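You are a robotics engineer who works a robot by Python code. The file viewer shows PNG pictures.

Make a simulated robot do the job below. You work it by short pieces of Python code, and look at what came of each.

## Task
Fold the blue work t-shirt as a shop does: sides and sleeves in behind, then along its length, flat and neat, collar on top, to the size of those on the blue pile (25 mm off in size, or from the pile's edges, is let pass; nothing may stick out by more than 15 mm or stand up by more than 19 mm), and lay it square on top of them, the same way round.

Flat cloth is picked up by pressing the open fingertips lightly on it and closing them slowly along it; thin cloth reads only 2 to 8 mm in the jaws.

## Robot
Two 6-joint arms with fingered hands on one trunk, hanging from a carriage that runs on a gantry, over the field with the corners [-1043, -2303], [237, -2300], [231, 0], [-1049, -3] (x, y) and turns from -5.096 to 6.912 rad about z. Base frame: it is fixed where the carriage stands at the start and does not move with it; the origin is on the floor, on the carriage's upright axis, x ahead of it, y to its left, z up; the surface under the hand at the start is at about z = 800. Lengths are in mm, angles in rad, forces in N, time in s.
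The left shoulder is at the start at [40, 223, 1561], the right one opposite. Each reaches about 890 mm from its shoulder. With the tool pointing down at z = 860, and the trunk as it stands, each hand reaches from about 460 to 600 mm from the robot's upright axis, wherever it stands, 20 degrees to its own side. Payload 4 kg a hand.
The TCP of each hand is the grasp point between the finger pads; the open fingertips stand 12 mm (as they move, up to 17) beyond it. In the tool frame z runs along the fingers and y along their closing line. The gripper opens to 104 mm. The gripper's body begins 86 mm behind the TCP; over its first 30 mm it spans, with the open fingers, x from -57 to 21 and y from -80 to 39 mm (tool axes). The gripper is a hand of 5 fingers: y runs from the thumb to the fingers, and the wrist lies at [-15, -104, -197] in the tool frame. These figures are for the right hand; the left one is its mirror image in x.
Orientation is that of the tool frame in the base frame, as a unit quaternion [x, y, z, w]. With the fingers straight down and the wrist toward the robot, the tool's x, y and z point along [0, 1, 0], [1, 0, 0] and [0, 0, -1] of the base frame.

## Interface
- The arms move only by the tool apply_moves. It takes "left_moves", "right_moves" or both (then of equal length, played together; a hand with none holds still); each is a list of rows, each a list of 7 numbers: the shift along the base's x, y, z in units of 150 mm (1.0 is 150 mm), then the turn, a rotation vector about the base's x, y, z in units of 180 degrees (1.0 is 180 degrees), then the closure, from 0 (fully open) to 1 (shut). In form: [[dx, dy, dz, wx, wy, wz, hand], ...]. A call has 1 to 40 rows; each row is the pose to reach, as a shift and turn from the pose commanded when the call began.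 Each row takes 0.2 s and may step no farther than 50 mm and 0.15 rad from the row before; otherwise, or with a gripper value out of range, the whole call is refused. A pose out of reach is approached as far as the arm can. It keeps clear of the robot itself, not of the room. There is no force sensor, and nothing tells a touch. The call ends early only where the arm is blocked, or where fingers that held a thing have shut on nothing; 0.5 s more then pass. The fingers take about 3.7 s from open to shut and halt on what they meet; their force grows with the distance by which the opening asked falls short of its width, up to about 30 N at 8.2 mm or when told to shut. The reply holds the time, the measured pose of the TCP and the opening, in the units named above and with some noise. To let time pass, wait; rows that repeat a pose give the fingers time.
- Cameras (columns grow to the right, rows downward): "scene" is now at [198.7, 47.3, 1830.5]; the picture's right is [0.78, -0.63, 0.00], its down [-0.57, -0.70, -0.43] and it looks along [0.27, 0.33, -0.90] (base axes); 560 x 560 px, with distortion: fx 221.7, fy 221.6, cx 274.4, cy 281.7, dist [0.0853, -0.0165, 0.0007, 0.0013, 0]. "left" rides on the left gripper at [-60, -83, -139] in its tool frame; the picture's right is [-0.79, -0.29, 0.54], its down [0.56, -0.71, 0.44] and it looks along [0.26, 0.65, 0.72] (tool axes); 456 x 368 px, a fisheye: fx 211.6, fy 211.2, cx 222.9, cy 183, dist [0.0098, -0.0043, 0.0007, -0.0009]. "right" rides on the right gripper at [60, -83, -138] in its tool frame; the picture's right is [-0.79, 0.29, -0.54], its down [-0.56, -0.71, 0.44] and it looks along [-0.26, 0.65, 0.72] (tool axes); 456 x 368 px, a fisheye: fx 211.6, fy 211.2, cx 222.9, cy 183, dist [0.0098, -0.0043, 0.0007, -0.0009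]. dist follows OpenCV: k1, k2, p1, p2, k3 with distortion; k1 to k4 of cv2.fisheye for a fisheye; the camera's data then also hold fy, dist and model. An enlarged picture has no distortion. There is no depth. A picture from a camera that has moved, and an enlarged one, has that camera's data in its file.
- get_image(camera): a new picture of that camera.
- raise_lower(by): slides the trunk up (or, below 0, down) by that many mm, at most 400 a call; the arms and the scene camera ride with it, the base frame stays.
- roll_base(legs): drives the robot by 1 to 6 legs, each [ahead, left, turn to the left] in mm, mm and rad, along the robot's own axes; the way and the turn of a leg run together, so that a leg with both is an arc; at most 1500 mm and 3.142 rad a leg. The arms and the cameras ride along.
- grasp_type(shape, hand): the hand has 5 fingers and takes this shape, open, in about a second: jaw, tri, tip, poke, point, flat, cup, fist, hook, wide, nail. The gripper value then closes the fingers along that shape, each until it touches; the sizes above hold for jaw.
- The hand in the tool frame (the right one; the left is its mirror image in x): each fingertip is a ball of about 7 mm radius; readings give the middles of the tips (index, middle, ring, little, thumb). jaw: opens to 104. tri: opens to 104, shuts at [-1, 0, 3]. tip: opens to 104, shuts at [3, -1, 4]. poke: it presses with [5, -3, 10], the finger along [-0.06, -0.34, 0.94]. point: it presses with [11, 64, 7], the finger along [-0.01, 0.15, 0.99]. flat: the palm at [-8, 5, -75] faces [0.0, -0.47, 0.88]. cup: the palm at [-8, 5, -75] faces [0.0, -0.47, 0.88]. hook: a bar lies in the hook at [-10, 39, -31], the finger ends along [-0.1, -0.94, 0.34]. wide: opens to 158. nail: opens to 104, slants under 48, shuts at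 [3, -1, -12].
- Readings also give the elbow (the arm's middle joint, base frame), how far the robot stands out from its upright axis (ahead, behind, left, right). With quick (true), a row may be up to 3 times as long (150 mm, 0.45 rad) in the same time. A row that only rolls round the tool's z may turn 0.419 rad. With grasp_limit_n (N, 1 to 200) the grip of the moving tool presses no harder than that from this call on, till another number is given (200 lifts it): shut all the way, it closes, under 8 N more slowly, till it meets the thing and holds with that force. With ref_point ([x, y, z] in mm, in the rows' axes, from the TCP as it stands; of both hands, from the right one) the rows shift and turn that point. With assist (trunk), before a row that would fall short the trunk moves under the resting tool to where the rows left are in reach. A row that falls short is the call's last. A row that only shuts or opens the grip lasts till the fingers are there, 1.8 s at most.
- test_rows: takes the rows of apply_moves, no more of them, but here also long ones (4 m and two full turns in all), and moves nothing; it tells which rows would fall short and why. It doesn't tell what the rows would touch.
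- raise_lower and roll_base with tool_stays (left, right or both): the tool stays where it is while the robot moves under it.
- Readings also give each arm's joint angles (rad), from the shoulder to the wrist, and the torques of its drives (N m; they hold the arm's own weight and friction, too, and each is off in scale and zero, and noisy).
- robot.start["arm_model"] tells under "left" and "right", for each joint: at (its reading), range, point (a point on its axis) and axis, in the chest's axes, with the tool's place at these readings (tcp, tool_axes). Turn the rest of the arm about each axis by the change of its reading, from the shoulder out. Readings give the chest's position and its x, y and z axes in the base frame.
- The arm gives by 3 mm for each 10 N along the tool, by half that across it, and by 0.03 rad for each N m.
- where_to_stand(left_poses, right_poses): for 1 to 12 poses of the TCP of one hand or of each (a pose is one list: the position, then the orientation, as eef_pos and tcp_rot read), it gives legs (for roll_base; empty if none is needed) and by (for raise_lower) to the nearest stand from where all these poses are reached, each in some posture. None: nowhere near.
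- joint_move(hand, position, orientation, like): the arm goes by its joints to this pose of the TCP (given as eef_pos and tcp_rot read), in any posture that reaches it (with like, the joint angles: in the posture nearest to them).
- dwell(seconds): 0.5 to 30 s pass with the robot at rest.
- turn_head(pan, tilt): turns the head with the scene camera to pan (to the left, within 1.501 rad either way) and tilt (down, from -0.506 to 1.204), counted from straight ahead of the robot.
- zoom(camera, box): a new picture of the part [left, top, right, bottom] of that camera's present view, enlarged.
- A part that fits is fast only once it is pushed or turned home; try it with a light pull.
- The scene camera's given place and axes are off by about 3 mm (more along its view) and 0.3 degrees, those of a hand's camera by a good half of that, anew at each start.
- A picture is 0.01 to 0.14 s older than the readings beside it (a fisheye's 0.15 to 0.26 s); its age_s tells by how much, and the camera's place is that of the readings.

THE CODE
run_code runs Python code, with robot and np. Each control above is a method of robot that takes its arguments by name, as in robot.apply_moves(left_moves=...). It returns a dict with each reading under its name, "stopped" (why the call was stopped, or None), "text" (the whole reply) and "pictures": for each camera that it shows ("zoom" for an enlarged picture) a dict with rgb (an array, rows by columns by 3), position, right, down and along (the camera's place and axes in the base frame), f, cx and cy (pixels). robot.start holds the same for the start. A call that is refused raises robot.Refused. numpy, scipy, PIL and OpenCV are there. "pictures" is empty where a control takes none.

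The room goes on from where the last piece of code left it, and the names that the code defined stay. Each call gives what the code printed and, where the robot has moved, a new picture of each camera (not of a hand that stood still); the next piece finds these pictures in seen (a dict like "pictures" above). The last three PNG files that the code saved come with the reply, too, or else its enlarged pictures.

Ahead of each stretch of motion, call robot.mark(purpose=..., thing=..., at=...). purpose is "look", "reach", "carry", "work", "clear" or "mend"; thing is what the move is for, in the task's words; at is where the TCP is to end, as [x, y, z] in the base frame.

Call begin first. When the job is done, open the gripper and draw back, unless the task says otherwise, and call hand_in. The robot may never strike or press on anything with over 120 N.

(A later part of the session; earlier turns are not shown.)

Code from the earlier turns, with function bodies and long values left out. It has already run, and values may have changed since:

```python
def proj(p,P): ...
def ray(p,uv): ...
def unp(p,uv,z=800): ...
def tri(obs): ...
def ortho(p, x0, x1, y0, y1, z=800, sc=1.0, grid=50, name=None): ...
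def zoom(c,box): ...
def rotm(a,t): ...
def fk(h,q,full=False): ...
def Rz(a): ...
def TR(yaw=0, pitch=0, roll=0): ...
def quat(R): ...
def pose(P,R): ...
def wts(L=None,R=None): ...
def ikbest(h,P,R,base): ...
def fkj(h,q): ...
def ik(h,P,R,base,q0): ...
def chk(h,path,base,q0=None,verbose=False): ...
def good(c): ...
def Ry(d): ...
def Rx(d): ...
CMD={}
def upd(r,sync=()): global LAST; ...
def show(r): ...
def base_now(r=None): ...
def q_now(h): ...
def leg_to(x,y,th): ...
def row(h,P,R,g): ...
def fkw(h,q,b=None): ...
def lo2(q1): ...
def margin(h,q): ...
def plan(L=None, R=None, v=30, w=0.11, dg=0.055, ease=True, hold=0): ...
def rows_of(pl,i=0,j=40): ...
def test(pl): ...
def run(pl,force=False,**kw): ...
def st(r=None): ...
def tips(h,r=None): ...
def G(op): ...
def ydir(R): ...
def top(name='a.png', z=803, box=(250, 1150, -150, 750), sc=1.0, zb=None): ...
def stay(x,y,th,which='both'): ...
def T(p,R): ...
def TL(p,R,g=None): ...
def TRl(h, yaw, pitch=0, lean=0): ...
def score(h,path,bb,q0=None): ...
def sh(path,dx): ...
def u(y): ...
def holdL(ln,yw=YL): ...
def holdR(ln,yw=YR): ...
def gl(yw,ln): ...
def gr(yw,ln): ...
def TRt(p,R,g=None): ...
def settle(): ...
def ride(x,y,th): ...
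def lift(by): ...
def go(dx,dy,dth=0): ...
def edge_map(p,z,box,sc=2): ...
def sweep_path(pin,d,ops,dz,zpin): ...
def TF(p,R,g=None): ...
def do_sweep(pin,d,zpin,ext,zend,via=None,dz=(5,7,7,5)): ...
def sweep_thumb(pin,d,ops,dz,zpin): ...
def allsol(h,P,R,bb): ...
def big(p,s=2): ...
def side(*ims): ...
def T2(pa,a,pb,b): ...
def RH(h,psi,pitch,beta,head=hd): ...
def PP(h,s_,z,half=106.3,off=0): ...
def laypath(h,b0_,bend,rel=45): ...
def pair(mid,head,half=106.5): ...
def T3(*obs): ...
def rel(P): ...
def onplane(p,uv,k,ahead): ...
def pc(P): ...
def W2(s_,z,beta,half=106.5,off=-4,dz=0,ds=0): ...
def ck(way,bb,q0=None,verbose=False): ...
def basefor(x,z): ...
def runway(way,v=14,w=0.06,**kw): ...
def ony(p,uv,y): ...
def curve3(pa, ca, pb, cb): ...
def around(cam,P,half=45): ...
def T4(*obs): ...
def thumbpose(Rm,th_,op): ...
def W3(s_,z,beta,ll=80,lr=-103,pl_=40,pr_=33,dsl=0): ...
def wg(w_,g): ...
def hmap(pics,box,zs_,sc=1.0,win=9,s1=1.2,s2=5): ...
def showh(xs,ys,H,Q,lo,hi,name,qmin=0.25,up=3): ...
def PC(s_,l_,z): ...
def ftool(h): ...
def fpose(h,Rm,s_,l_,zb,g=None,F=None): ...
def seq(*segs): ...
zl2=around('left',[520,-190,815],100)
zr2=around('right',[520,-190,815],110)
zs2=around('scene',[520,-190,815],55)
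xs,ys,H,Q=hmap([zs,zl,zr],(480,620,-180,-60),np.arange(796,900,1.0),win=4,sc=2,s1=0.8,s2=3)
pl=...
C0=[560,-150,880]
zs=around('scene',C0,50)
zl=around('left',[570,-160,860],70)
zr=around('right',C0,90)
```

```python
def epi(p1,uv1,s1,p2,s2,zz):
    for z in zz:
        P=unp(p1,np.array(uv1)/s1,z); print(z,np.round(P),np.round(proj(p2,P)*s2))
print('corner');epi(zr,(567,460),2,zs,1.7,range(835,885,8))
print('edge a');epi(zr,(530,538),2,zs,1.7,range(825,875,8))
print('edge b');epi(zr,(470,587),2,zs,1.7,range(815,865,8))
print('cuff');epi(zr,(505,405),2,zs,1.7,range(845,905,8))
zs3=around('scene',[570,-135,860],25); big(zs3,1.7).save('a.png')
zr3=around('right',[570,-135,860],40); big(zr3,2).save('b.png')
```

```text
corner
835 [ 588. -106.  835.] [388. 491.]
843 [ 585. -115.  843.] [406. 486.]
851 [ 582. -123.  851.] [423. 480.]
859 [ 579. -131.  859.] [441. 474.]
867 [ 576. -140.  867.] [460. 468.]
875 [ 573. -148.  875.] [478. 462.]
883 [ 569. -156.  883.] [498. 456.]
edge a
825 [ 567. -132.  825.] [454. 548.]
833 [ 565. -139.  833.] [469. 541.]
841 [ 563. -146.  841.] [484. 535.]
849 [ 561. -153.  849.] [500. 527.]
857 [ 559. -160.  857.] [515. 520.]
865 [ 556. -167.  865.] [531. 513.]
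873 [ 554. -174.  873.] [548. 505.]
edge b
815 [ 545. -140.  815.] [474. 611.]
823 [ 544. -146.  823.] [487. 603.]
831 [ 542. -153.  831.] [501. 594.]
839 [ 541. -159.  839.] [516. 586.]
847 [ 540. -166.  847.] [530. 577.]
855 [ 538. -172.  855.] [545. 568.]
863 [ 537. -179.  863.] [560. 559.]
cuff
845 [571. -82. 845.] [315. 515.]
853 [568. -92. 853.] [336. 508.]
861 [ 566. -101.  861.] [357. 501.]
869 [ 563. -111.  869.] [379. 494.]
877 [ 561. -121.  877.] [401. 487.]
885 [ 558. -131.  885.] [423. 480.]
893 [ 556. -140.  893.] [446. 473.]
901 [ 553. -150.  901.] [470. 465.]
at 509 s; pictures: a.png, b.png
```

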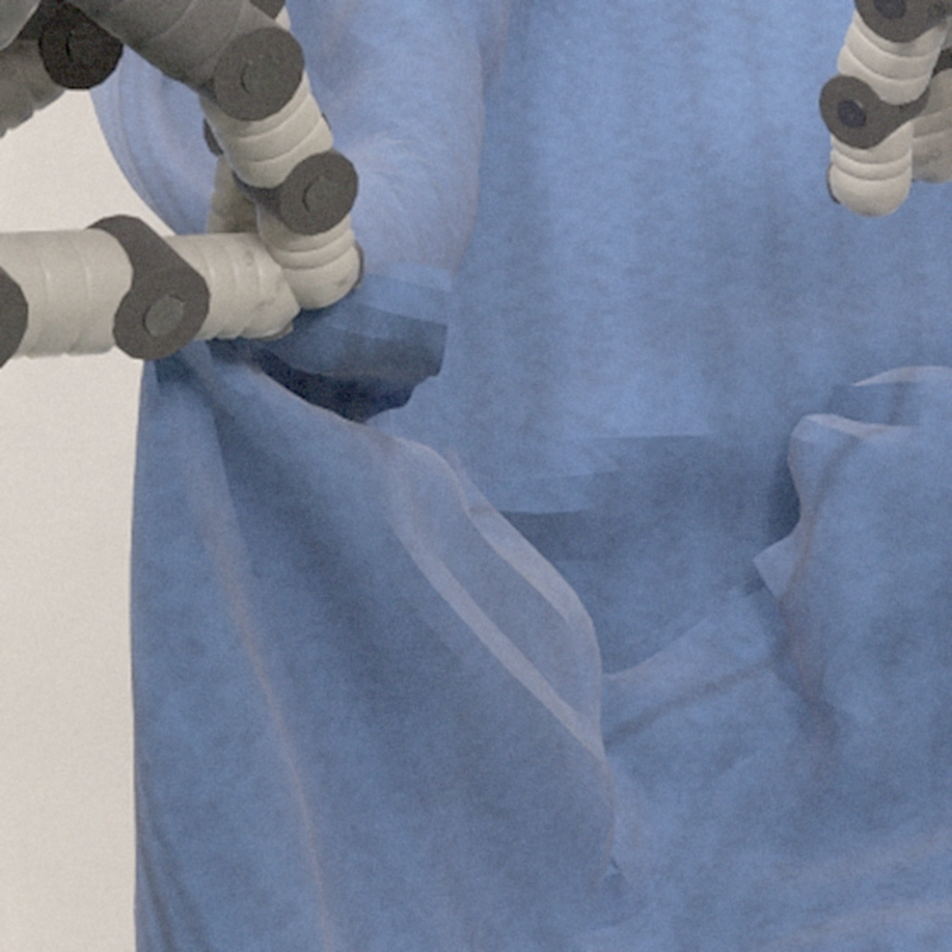

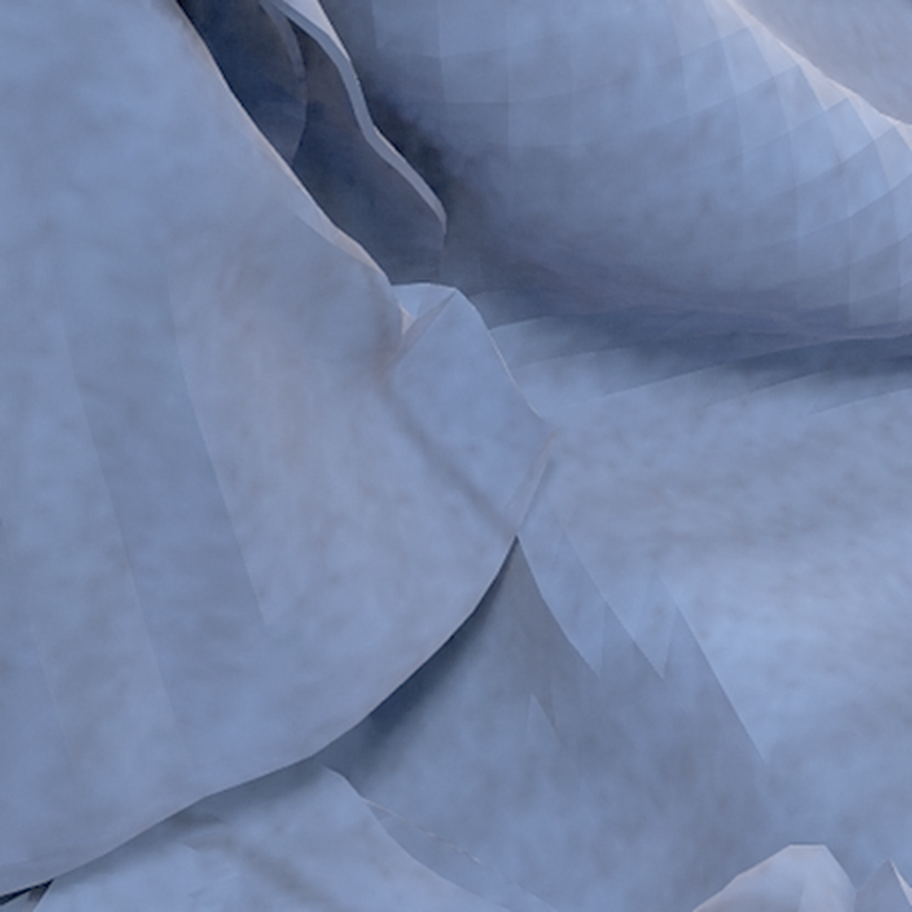

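```python
pl=plan(L=[((521,-152,990),TRl('left',-45,28,20),None)],R=[((585,-245,905),None,None)],v=10,w=0.07)
print(test(pl)); r=run(pl); st()
C0=[560,-165,880]
zs=around('scene',C0,40); zl=around('left',[570,-170,860],70); zr=around('right',C0,80)
big(zs,1.7).save('a.png'); big(zl,2).save('b.png'); big(zr,2).save('c.png')
```

```text
['every row is in reach']
left pos [521.0, -152.4, 990.1] err [ 0.  -0.4  0.1] open 2.8 q [0.709, 0.028, 0.0, 1.47, 1.047, -1.492, -0.522] tq [22.99, -0.67, 0.12, 11.03, 0.6, 0.71, 0.07]
right pos [584.8, -245.1, 905.6] err [-0.2 -0.1  0.6] open 61.0 q [1.044, -0.141, 0.0, 0.665, 0.75, -1.29, -0.604] tq [17.87, -3.27, -0.22, 6.72, 0.08, 0.4, 0.2]
base [-1.1180e+02 -2.8050e+02  7.5000e-02  1.2344e+03] t 510.3
at 510 s; pictures: scene, right, left, a.png, b.png, c.png
```

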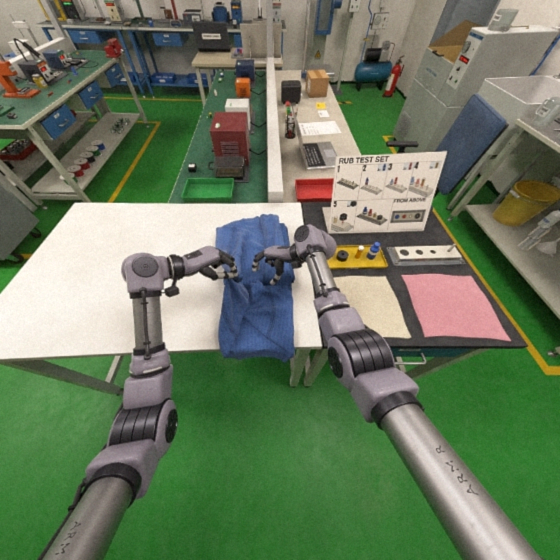

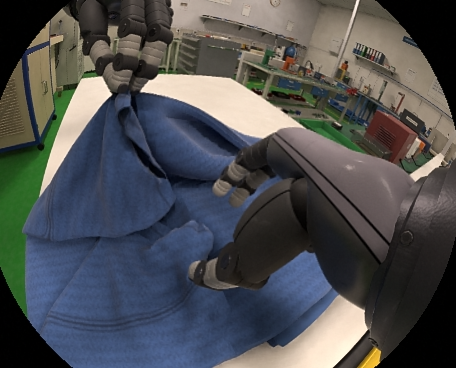

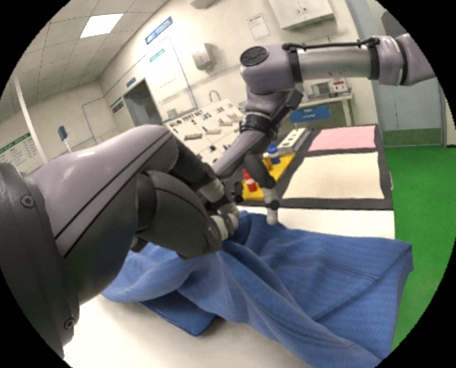

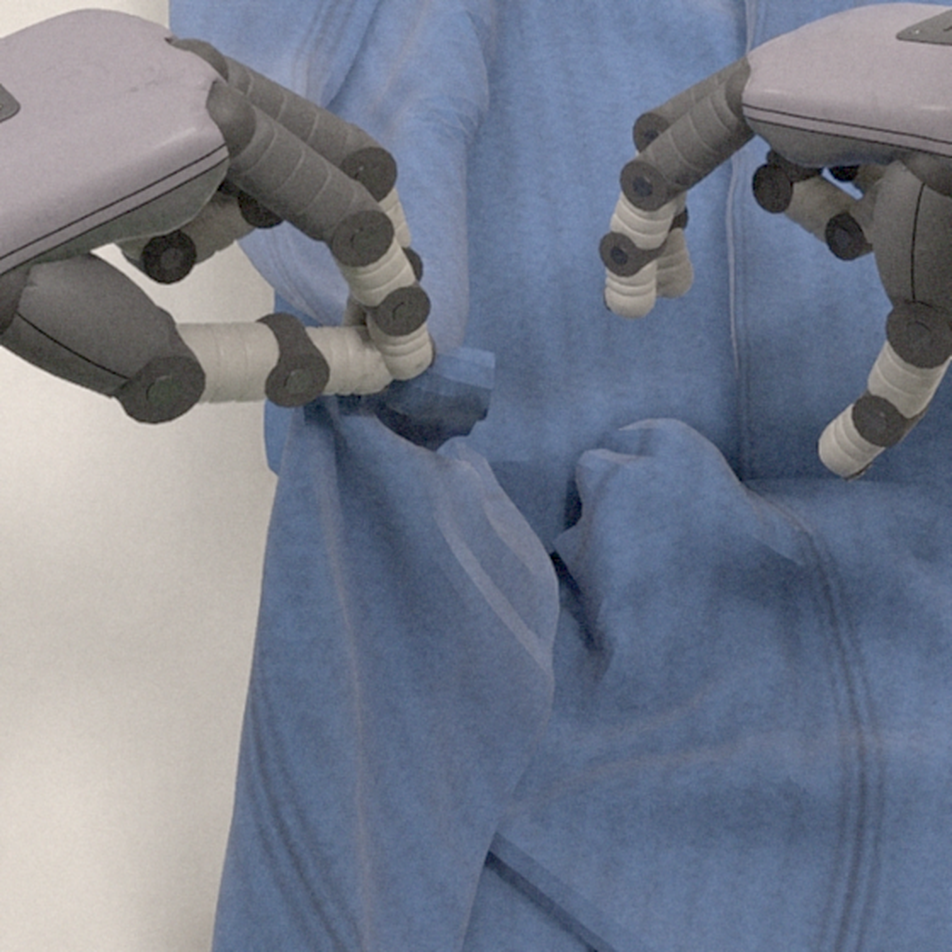

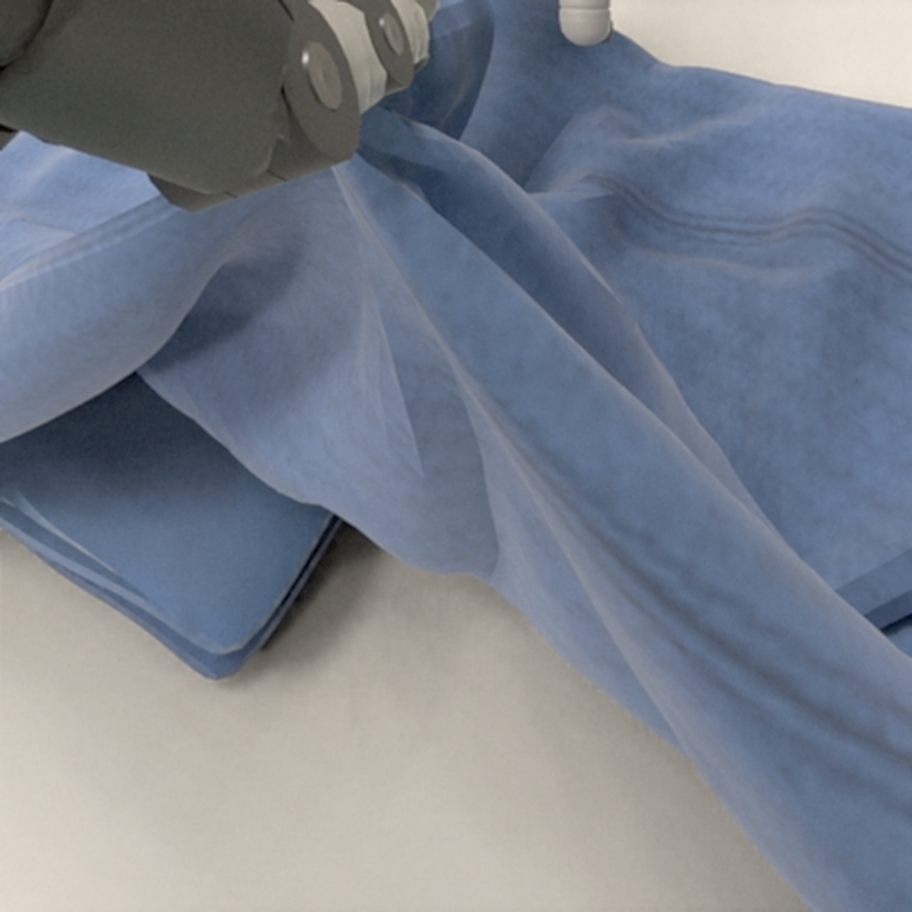

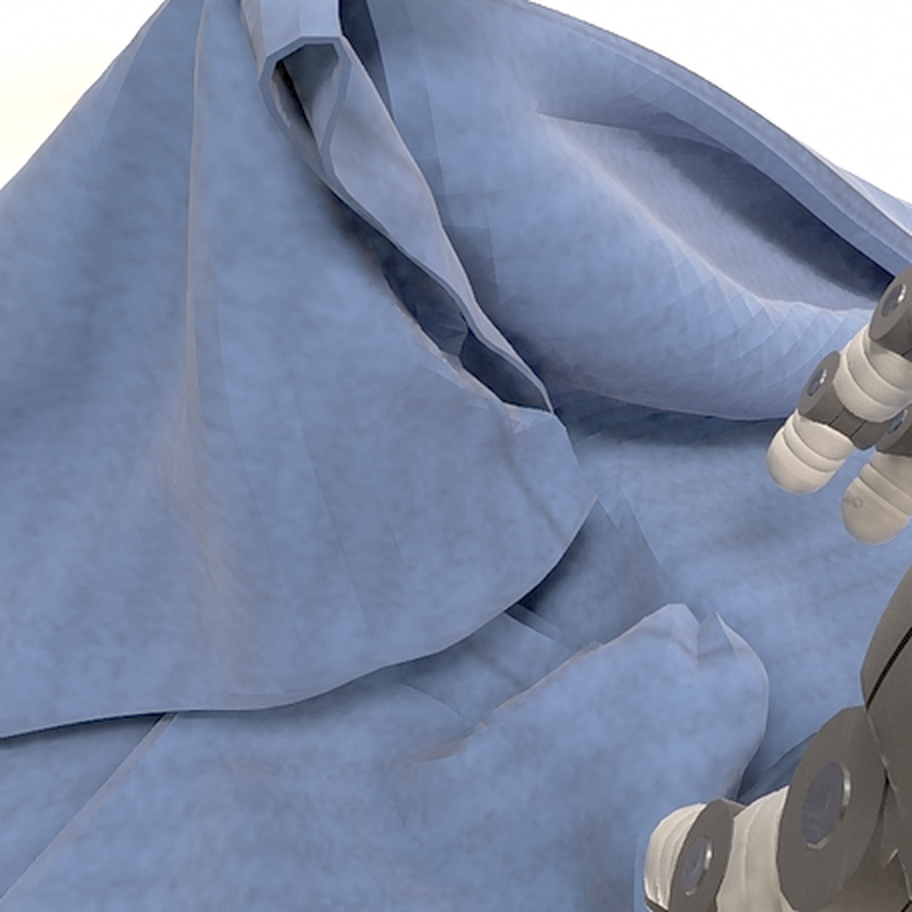

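```python
print('corner');epi(zr,(598,495),2,zs,1.7,range(835,895,8))
print('cuff b');epi(zr,(555,415),2,zs,1.7,range(851,905,8))
print('edge a');epi(zr,(560,560),2,zs,1.7,range(825,885,8))
print('edge b');epi(zr,(480,630),2,zs,1.7,range(815,875,8))
zs3=around('scene',[570,-160,860],25); big(zs3,1.7).save('a.png')
zr3=around('right',[570,-160,860],45); big(zr3,2).save('b.png')
xs,ys,H,Q=hmap([zs3,zr3],(500,640,-230,-110),np.arange(800,930,1.0),win=4,sc=2,s1=0.8,s2=3)
showh(xs,ys,H,Q,800,900,'c.png',up=3)
```

```text
corner
835 [ 587. -141.  835.] [419. 495.]
843 [ 584. -148.  843.] [439. 488.]
851 [ 581. -155.  851.] [459. 480.]
859 [ 578. -163.  859.] [479. 472.]
867 [ 576. -170.  867.] [500. 464.]
875 [ 573. -177.  875.] [521. 456.]
883 [ 570. -185.  883.] [543. 447.]
891 [ 567. -192.  891.] [565. 439.]
cuff b
851 [ 579. -122.  851.] [347. 488.]
859 [ 576. -130.  859.] [371. 480.]
867 [ 574. -139.  867.] [396. 472.]
875 [ 571. -148.  875.] [421. 463.]
883 [ 568. -157.  883.] [447. 454.]
891 [ 565. -166.  891.] [473. 446.]
899 [ 563. -174.  899.] [500. 437.]
edge a
825 [ 573. -153.  825.] [460. 550.]
833 [ 571. -160.  833.] [478. 541.]
841 [ 568. -166.  841.] [496. 532.]
849 [ 566. -173.  849.] [514. 523.]
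857 [ 564. -179.  857.] [533. 514.]
865 [ 562. -186.  865.] [551. 504.]
873 [ 560. -192.  873.] [571. 495.]
881 [ 558. -199.  881.] [590. 485.]
edge b
815 [ 549. -163.  815.] [491. 632.]
823 [ 548. -169.  823.] [507. 621.]
831 [ 546. -175.  831.] [524. 610.]
839 [ 545. -181.  839.] [540. 599.]
847 [ 544. -187.  847.] [557. 588.]
855 [ 543. -192.  855.] [574. 577.]
863 [ 542. -198.  863.] [592. 565.]
871 [ 540. -204.  871.] [609. 553.]
at 511 s; pictures: a.png, b.png, c.png
```

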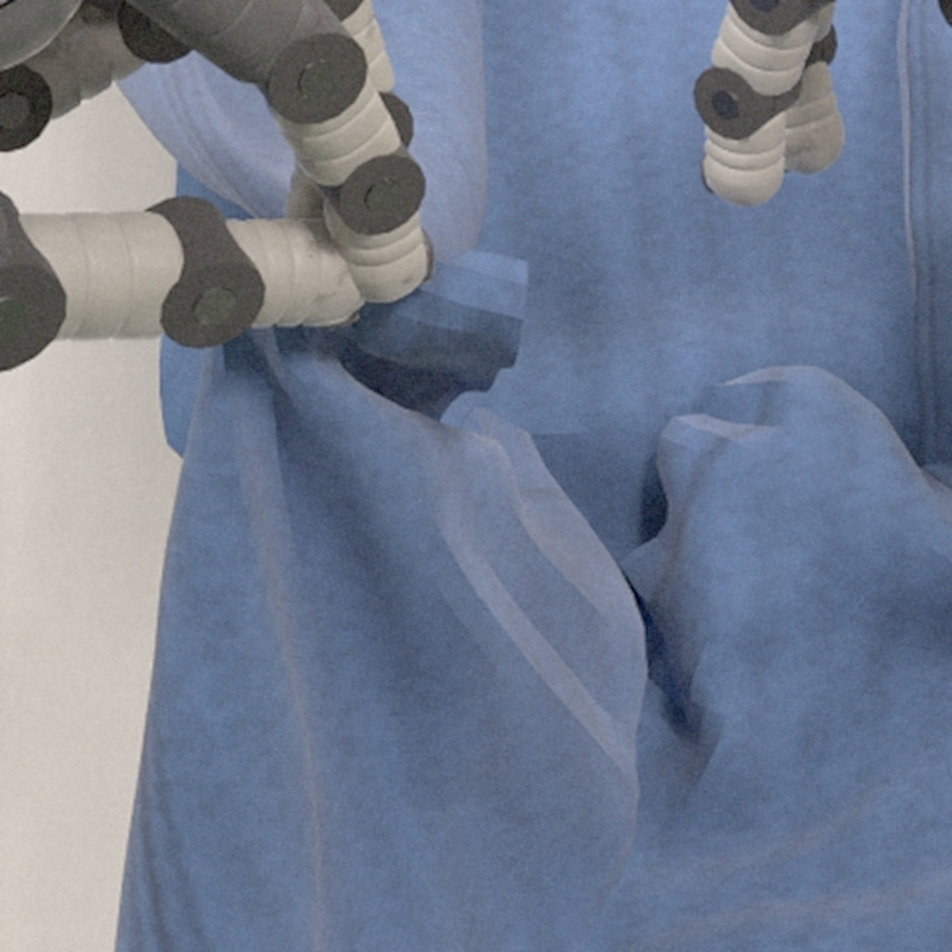

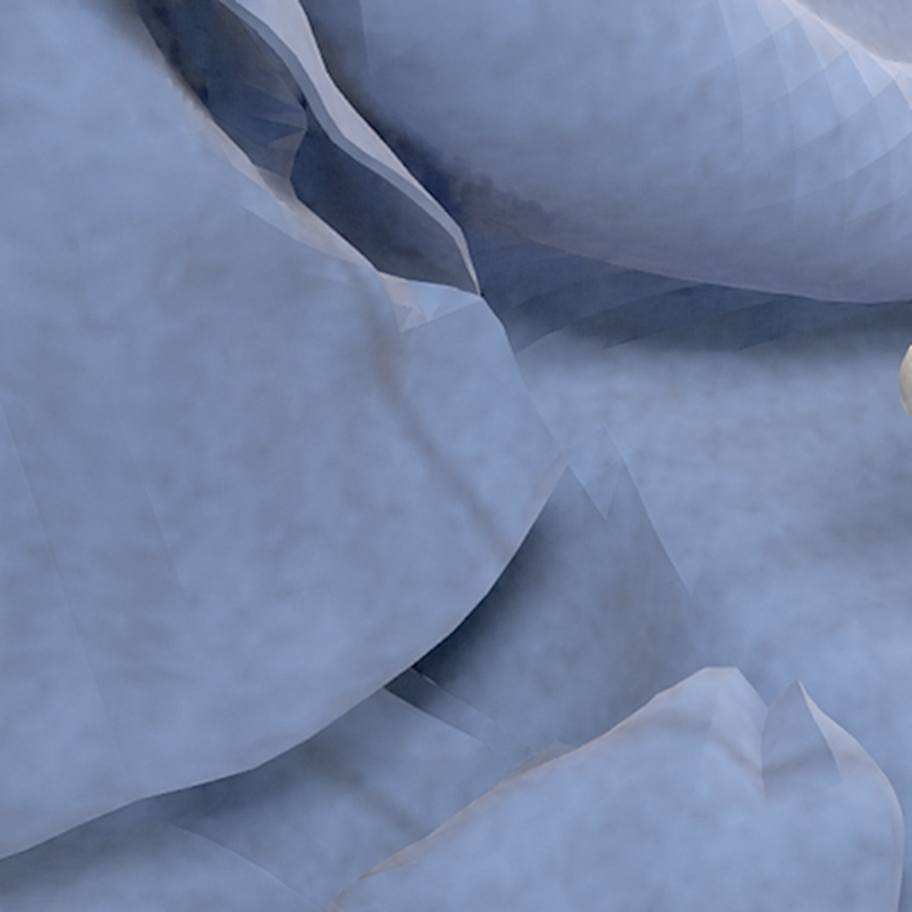

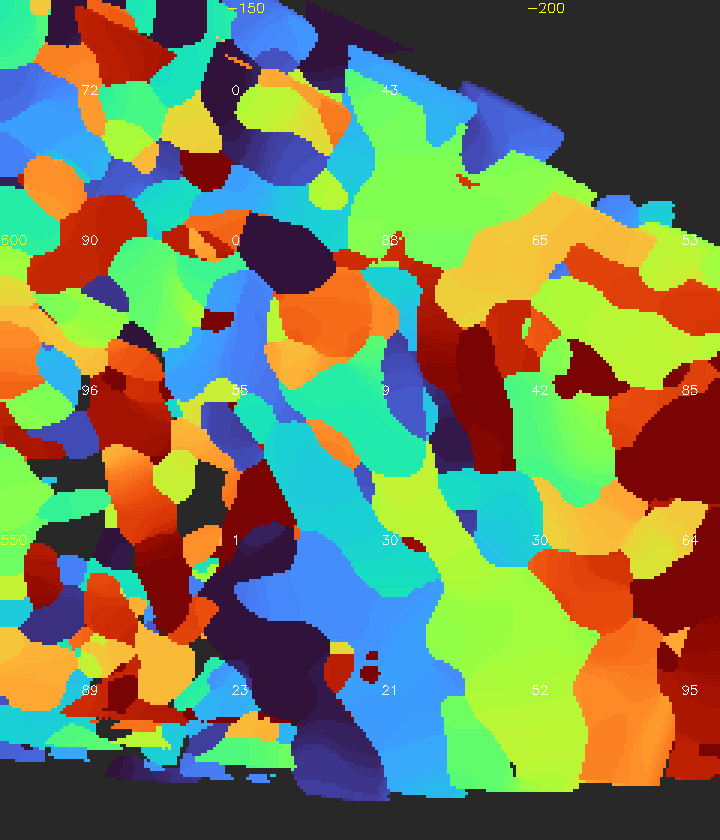

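```python
Rm=TRl('right',62,5,25)
robot.mark(purpose='reach',thing="t-shirt's left sleeve",at=[563,-171,869])
pl=plan(R=[((598,-197,880),Rm,G(36)),((586,-174,872),None,None),((563,-171,869),None,None)],v=12,w=0.07,dg=0.07)
print(test(pl))
for p_ in [(21,39,-86),(24,45,-60),(21,39,-130),(60,-83,-138)]: print(np.round(np.array([563,-171,869])+Rm@np.array(p_)))
Rl=CMD['left']['R']
for p_ in [(-10,40,-40),(-21,39,-86),(0,0,10),(40,40,-60)]: print('L',np.round(CMD['left']['P']+Rl@np.array(p_)))
r=run(pl); st(); print(np.round(tips('right')))
C0=[565,-168,870]
zs=around('scene',C0,35); zr=around('right',C0,80)
big(zs,1.7).save('a.png'); big(zr,2).save('c.png')
```

```text
['right hand would fall short: row 2, 3, 4, 5, 6, 7, 8, 9, 10, 11 (row 2: the arm is stretched; short by 9.0 mm and 0.052 rad; no clear posture reaches the last pose from here; it does with the tool turned by [0.122, -0.471, -0.192] rad about the base axes; with assist the robot looks for a place from which the rows are in reach)']
[ 593. -152.  959.]
[ 585. -138.  937.]
[ 608. -163.  999.]
[ 522. -257. 1012.]
L [ 535. -160. 1045.]
L [ 523. -140. 1086.]
L [ 522. -158.  982.]
L [ 573. -122. 1046.]
NOT RUN ['right hand would fall short: row 2, 3, 4, 5, 6, 7, 8, 9, 10, 11 (row 2: the arm is stretched; short by 9.0 mm and 0.052 rad; no clear posture reaches the last pose from here; it does with the tool turned by [0.122, -0.471, -0.192] rad about the base axes; with assist the robot looks for a place from which the rows are in reach)']
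Traceback (most recent call last):
  File "code211", line 8, in <module>
    r=run(pl); st(); print(np.round(tips('right')))
  File "code19", line 37, in run
    print('NOT RUN',t);raise RuntimeError('short')
                       ^^^^^^^^^^^^^^^^^^^^^^^^^^^
RuntimeError: short
at 511 s; pictures: scene
```

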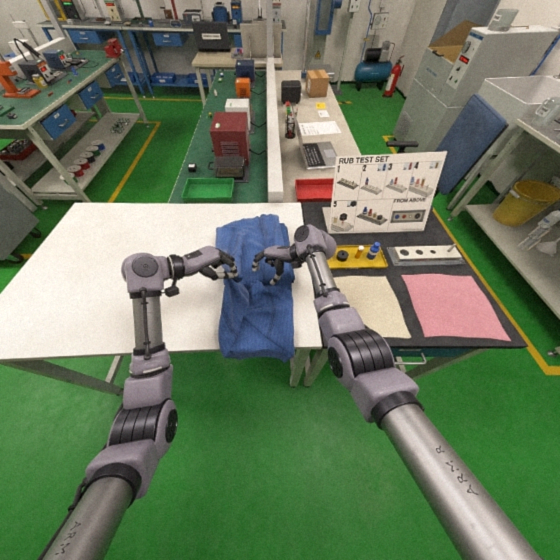

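```python
for (y_,p_,l_) in [(62,10,10),(58,15,10),(55,15,15),(62,15,5),(58,20,12),(50,15,15),(62,10,3)]:
    Rm=TRl('right',y_,p_,l_)
    pl=plan(R=[((596,-197,880),Rm,G(36)),((586,-174,872),None,None),((563,-171,869),None,None)],v=12,w=0.07,dg=0.07)
    print((y_,p_,l_),test(pl)[0][:150],[np.round(np.array([563,-171,869])+Rm@np.array(q_)) for q_ in [(21,39,-86),(21,39,-130),(60,-83,-138)]])
```

```text
(62, 10, 10) right hand would fall short: row 4, 5, 6, 7, 8, 9 (row 4: the arm is stretched; short by 10.0 mm and 0.07 rad; another posture of the arm reaches the  [array([ 569., -148.,  963.]), array([ 572., -158., 1005.]), array([ 482., -249.,  999.])]
(58, 15, 10) every row is in reach [array([ 566., -155.,  964.]), array([ 567., -169., 1006.]), array([ 471., -252.,  989.])]
(55, 15, 15) right hand would fall short: row 6, 7 (row 6: the arm is stretched; short by 5.0 mm and 0.0 rad; another posture of the arm reaches the last pose; wit [array([ 573., -160.,  965.]), array([ 576., -176., 1006.]), array([ 477., -255.,  991.])]
(62, 15, 5) every row is in reach [array([ 558., -151.,  964.]), array([ 556., -163., 1006.]), array([ 466., -252.,  985.])]
(58, 20, 12) every row is in reach [array([ 564., -164.,  965.]), array([ 564., -182., 1006.]), array([ 470., -264.,  979.])]
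(50, 15, 15) every row is in reach [array([ 574., -161.,  965.]), array([ 576., -177., 1006.]), array([ 470., -248.,  991.])]
(62, 10, 3) every row is in reach [array([ 559., -143.,  961.]), array([ 558., -151., 1005.]), array([ 467., -240.,  993.])]
at 511 s; pictures: scene
```

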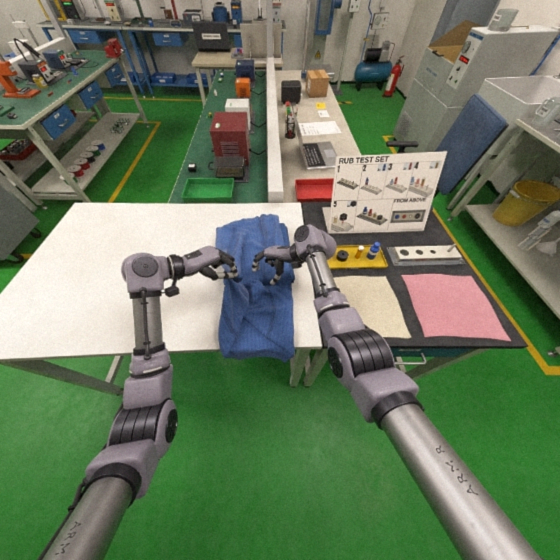

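```python
Rm=TRl('right',58,20,12)
pl=plan(R=[((596,-197,884),Rm,G(36)),((586,-174,874),None,None),((563,-171,868),None,None)],v=12,w=0.07,dg=0.07)
r=run(pl); st(); print(np.round(tips('right')))
C0=[565,-168,870]
zs=around('scene',C0,35); zr=around('right',C0,80)
big(zs,1.7).save('a.png'); big(zr,2).save('c.png')
```

```text
left pos [520.9, -152.3, 989.9] err [-0.1 -0.3 -0.1] open 2.8 q [0.709, 0.03, 0.0, 1.47, 1.047, -1.492, -0.522] tq [23.28, -0.68, 0.02, 11.3, 0.49, 0.83, -0.01]
right pos [562.8, -171.9, 868.1] err [-0.2 -0.9  0.1] open 35.2 q [0.859, -0.278, 0.0, 0.846, 0.67, -1.147, -0.841] tq [16.66, -6.74, -0.07, 6.45, 0.46, 0.46, 0.16]
base [-1.1180e+02 -2.8050e+02  7.5000e-02  1.2344e+03] t 513.1
[[ 568. -147.  875.]
 [ 584. -156.  872.]
 [ 581. -212.  913.]
 [ 594. -224.  914.]
 [ 549. -191.  856.]]
at 513 s; pictures: scene, right, a.png, c.png
```

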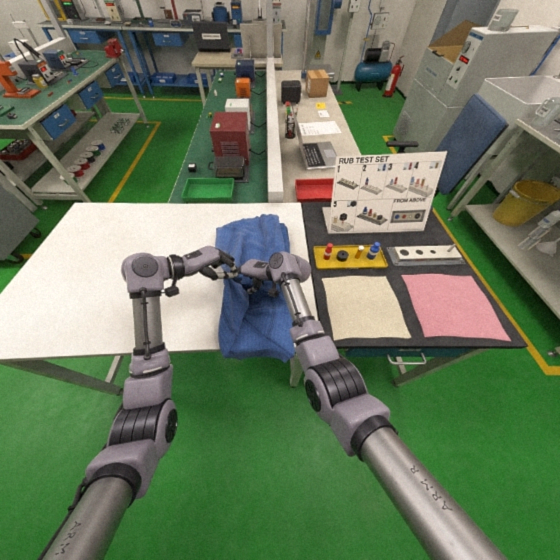

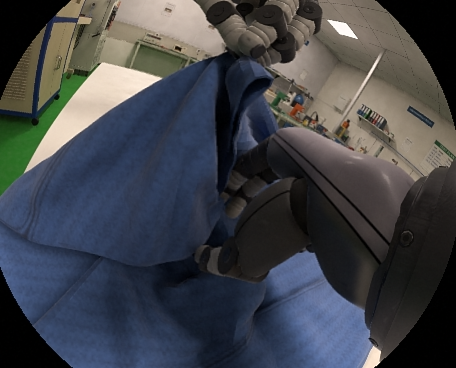

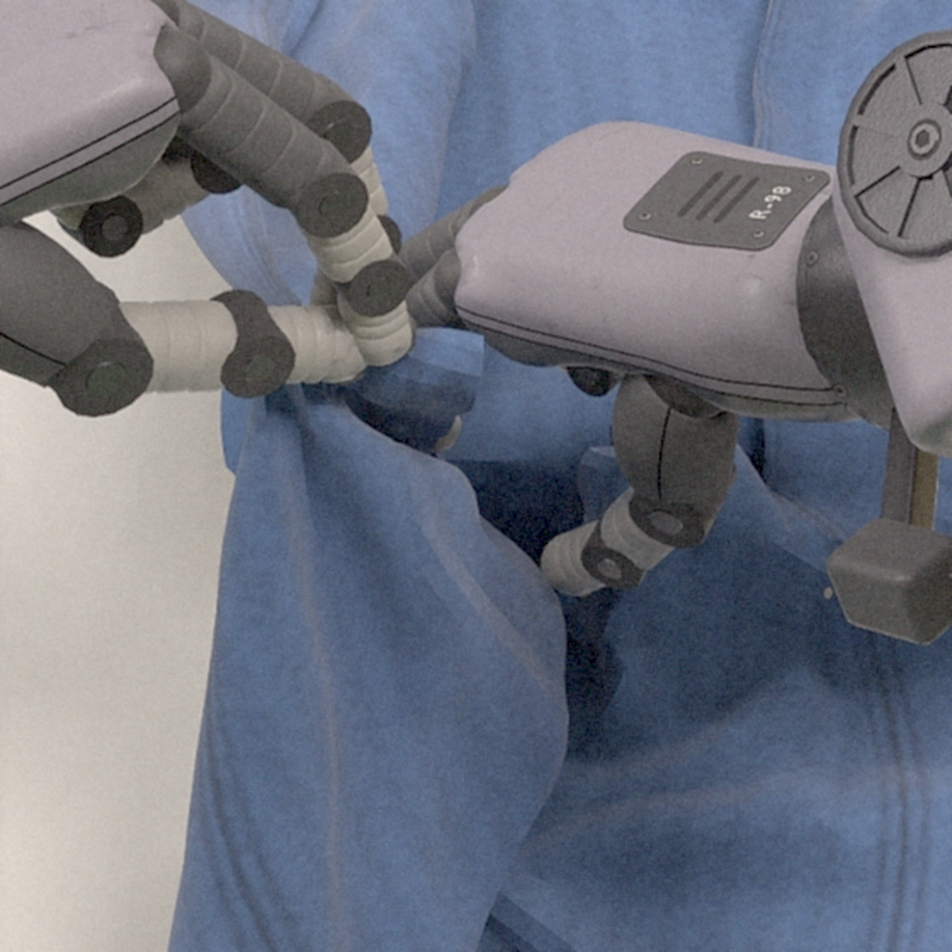

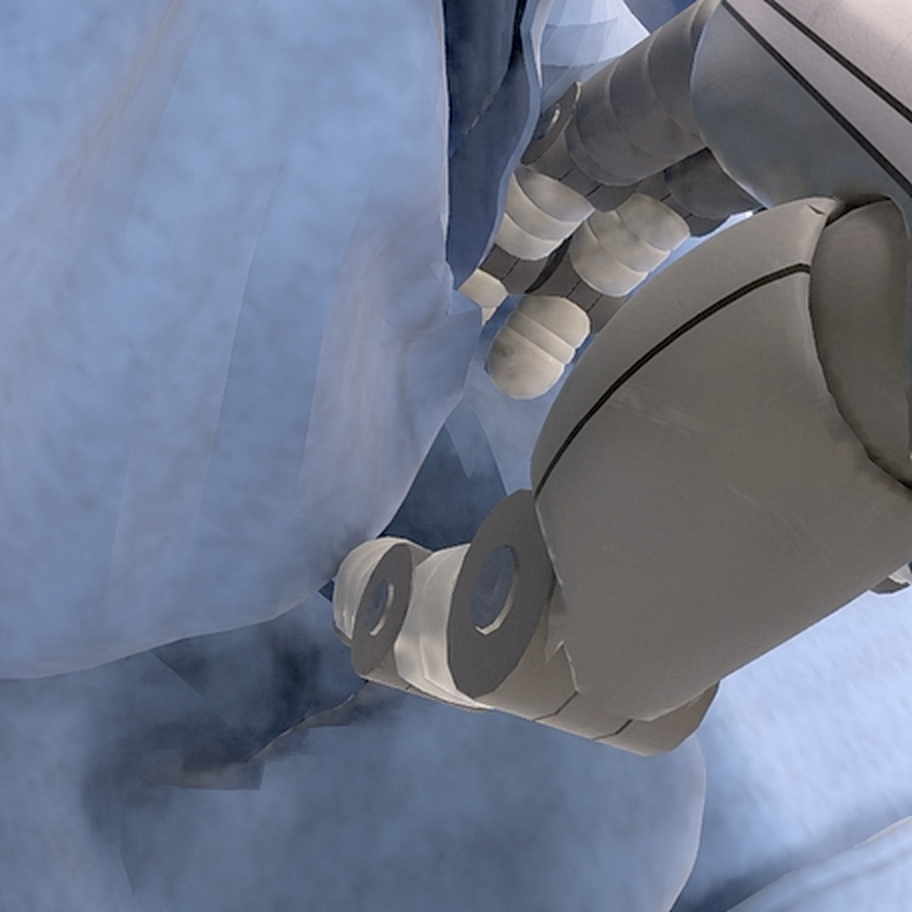

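```python
pl=plan(R=[((557,-169,871),None,G(28)),((555,-169,871),None,1.0)],v=6,dg=0.05,hold=2)
r=run(pl); st(); print(np.round(tips('right')))
C0=[560,-168,870]
zs=around('scene',C0,35); zr=around('right',C0,80)
big(zs,1.7).save('a.png'); big(zr,2).save('c.png')
```

```text
left pos [521.0, -152.3, 989.9] err [ 0.  -0.3 -0.1] open 2.8 q [0.709, 0.03, 0.0, 1.47, 1.047, -1.492, -0.522] tq [23.58, -0.55, 0.13, 10.95, 0.61, 0.75, 0.0]
right pos [554.9, -168.9, 871.2] err [-0.1  0.1  0.2] open 1.6 q [0.822, -0.291, 0.0, 0.918, 0.644, -1.175, -0.817] tq [17.17, -5.57, -0.17, 6.6, 0.24, 0.5, 0.18]
base [-1.1180e+02 -2.8050e+02  7.5000e-02  1.2344e+03] t 516.3
[[ 556. -155.  874.]
 [ 563. -175.  871.]
 [ 575. -211.  925.]
 [ 588. -221.  925.]
 [ 555. -169.  872.]]
at 516 s; pictures: scene, right, a.png, c.png
```

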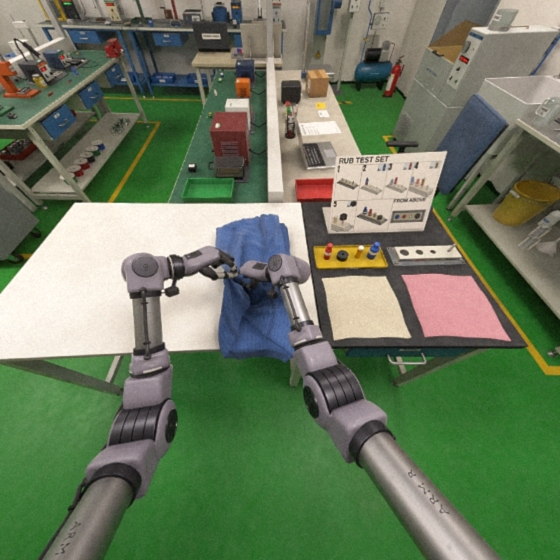

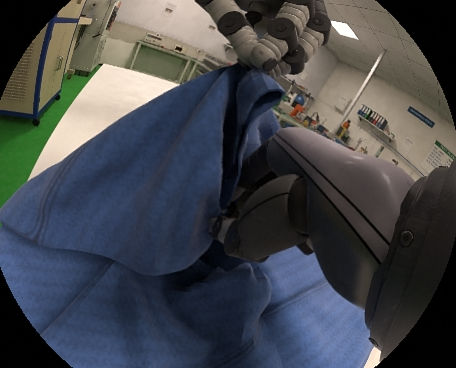

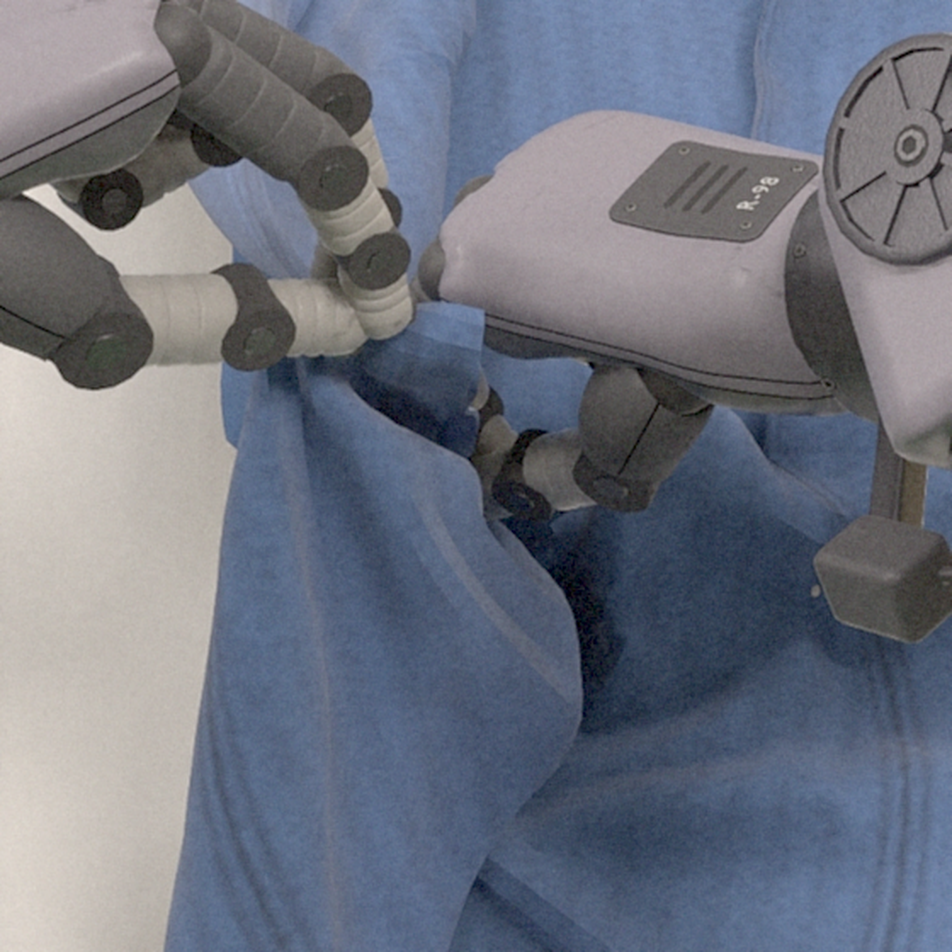

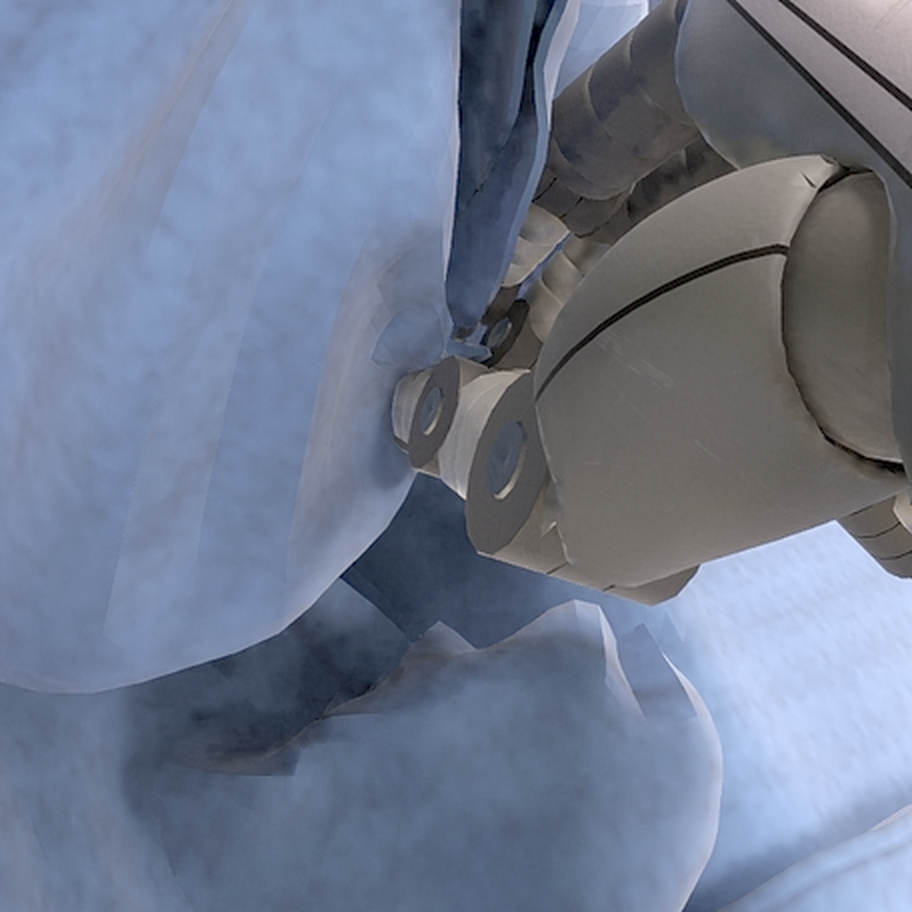

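```python
robot.mark(purpose='work',thing="t-shirt's left sleeve",at=[540,-240,880])
pl=plan(L=[((530,-138,972),None,None),((556,-150,935),TRl('left',-55,28,15),None)],R=[((550,-205,882),None,None),((540,-248,880),TRl('right',62,20,8),None)],v=10,w=0.07)
print(test(pl)); r=run(pl); st()
C0=[560,-200,840]
zs=around('scene',C0,65); zr=around('right',[540,-200,840],110); zl=around('left',[560,-200,830],110)
big(zs,1.7).save('a.png'); side(big(zl,1.8),big(zr,1.8)).save('b.png')
```

```text
['every row is in reach']
left pos [555.5, -150.6, 935.2] err [-0.5 -0.6  0.2] open 2.5 q [0.86, 0.03, 0.0, 1.035, 1.11, -1.447, -0.899] tq [25.41, -0.61, 0.15, 11.59, 0.55, 0.42, 0.04]
right pos [539.6, -247.9, 879.9] err [-0.4  0.1 -0.1] open 0.9 q [0.702, -0.178, 0.0, 1.208, 0.712, -1.372, -0.852] tq [15.36, -4.64, -0.74, 5.87, 0.31, 0.47, 0.18]
base [-1.1180e+02 -2.8050e+02  7.5000e-02  1.2344e+03] t 518.9
at 519 s; pictures: scene, right, left, a.png, b.png
```

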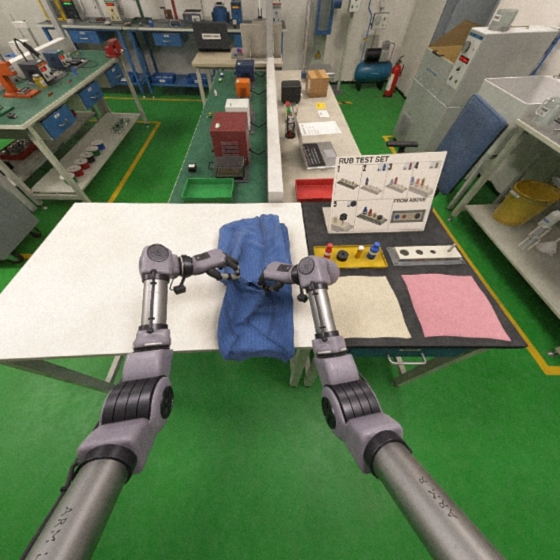

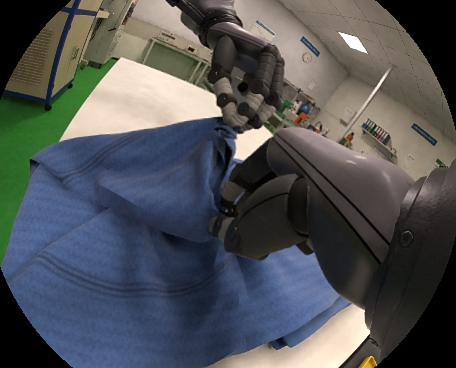

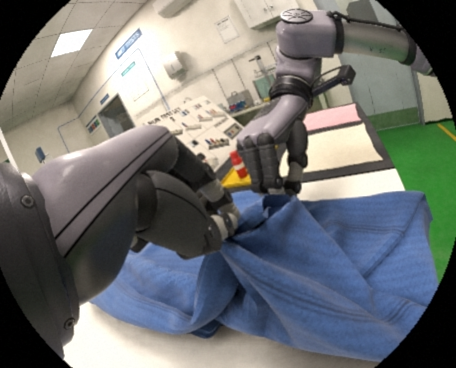

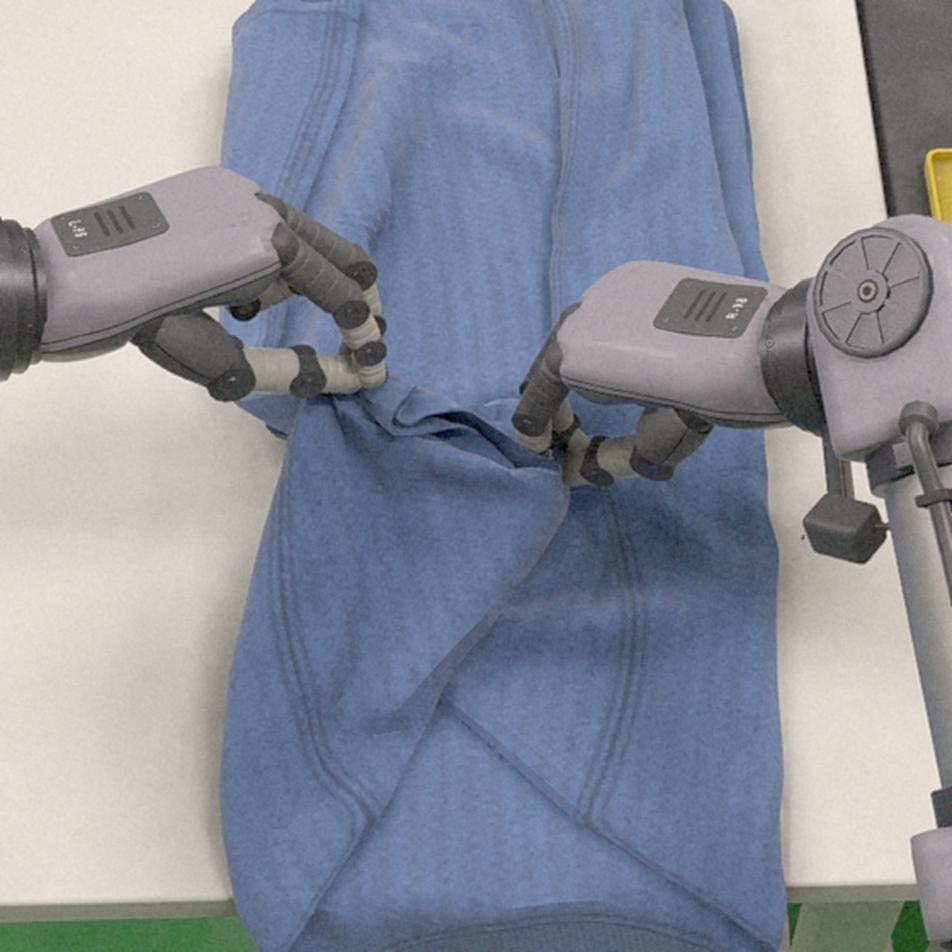

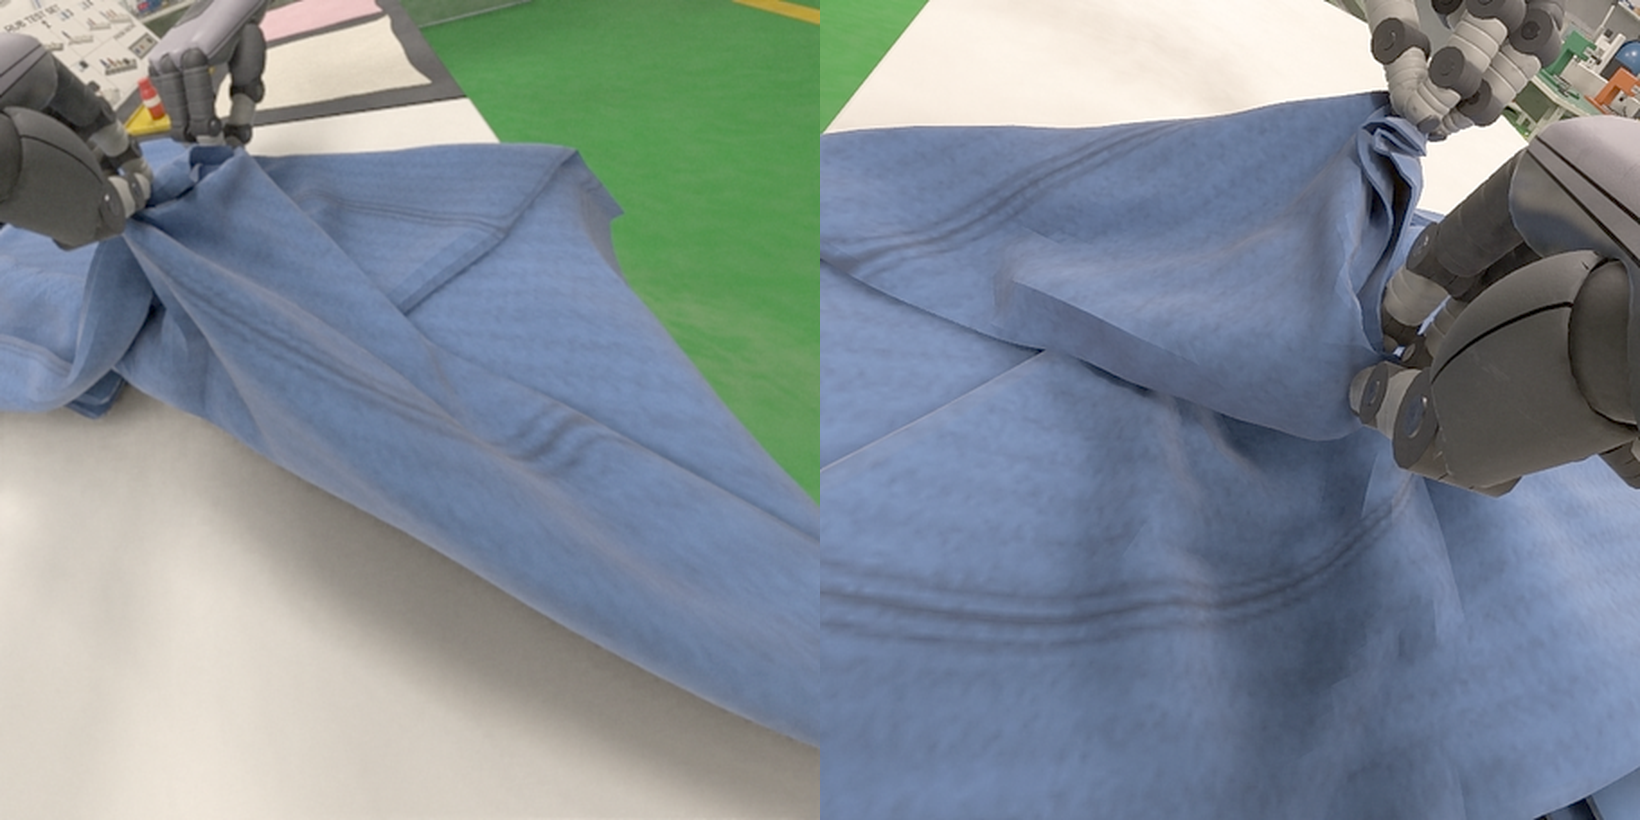

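```python
robot.mark(purpose='work',thing="t-shirt's left sleeve",at=[525,-305,845])
pl=plan(L=[((568,-180,915),TRl('left',-62,30,10),None),((578,-203,885),TRl('left',-68,32,5),None)],R=[((535,-282,870),None,None),((526,-305,848),TRl('right',55,18,5),None)],v=10,w=0.07)
print(test(pl)); r=run(pl); st()
C0=[600,-200,840]
zs=around('scene',C0,75); zr=around('right',[540,-230,840],110); zl=around('left',[600,-200,830],130)
big(zs,1.7).save('a.png'); side(big(zl,1.8),big(zr,1.8)).save('b.png')
```

```text
['left hand would fall short: row 9 (row 9: the arm is stretched; short by 5.0 mm and 0.017 rad; the last pose is in reach with the trunk moved by -50.0 mm; with assist the robot looks for a place from which the rows are in reach)']
NOT RUN ['left hand would fall short: row 9 (row 9: the arm is stretched; short by 5.0 mm and 0.017 rad; the last pose is in reach with the trunk moved by -50.0 mm; with assist the robot looks for a place from which the rows are in reach)']
Traceback (most recent call last):
  File "code216", line 3, in <module>
    print(test(pl)); r=run(pl); st()
                       ~~~^^^^
  File "code19", line 37, in run
    print('NOT RUN',t);raise RuntimeError('short')
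                       ^^^^^^^^^^^^^^^^^^^^^^^^^^^
RuntimeError: short
at 519 s; pictures: scene
```

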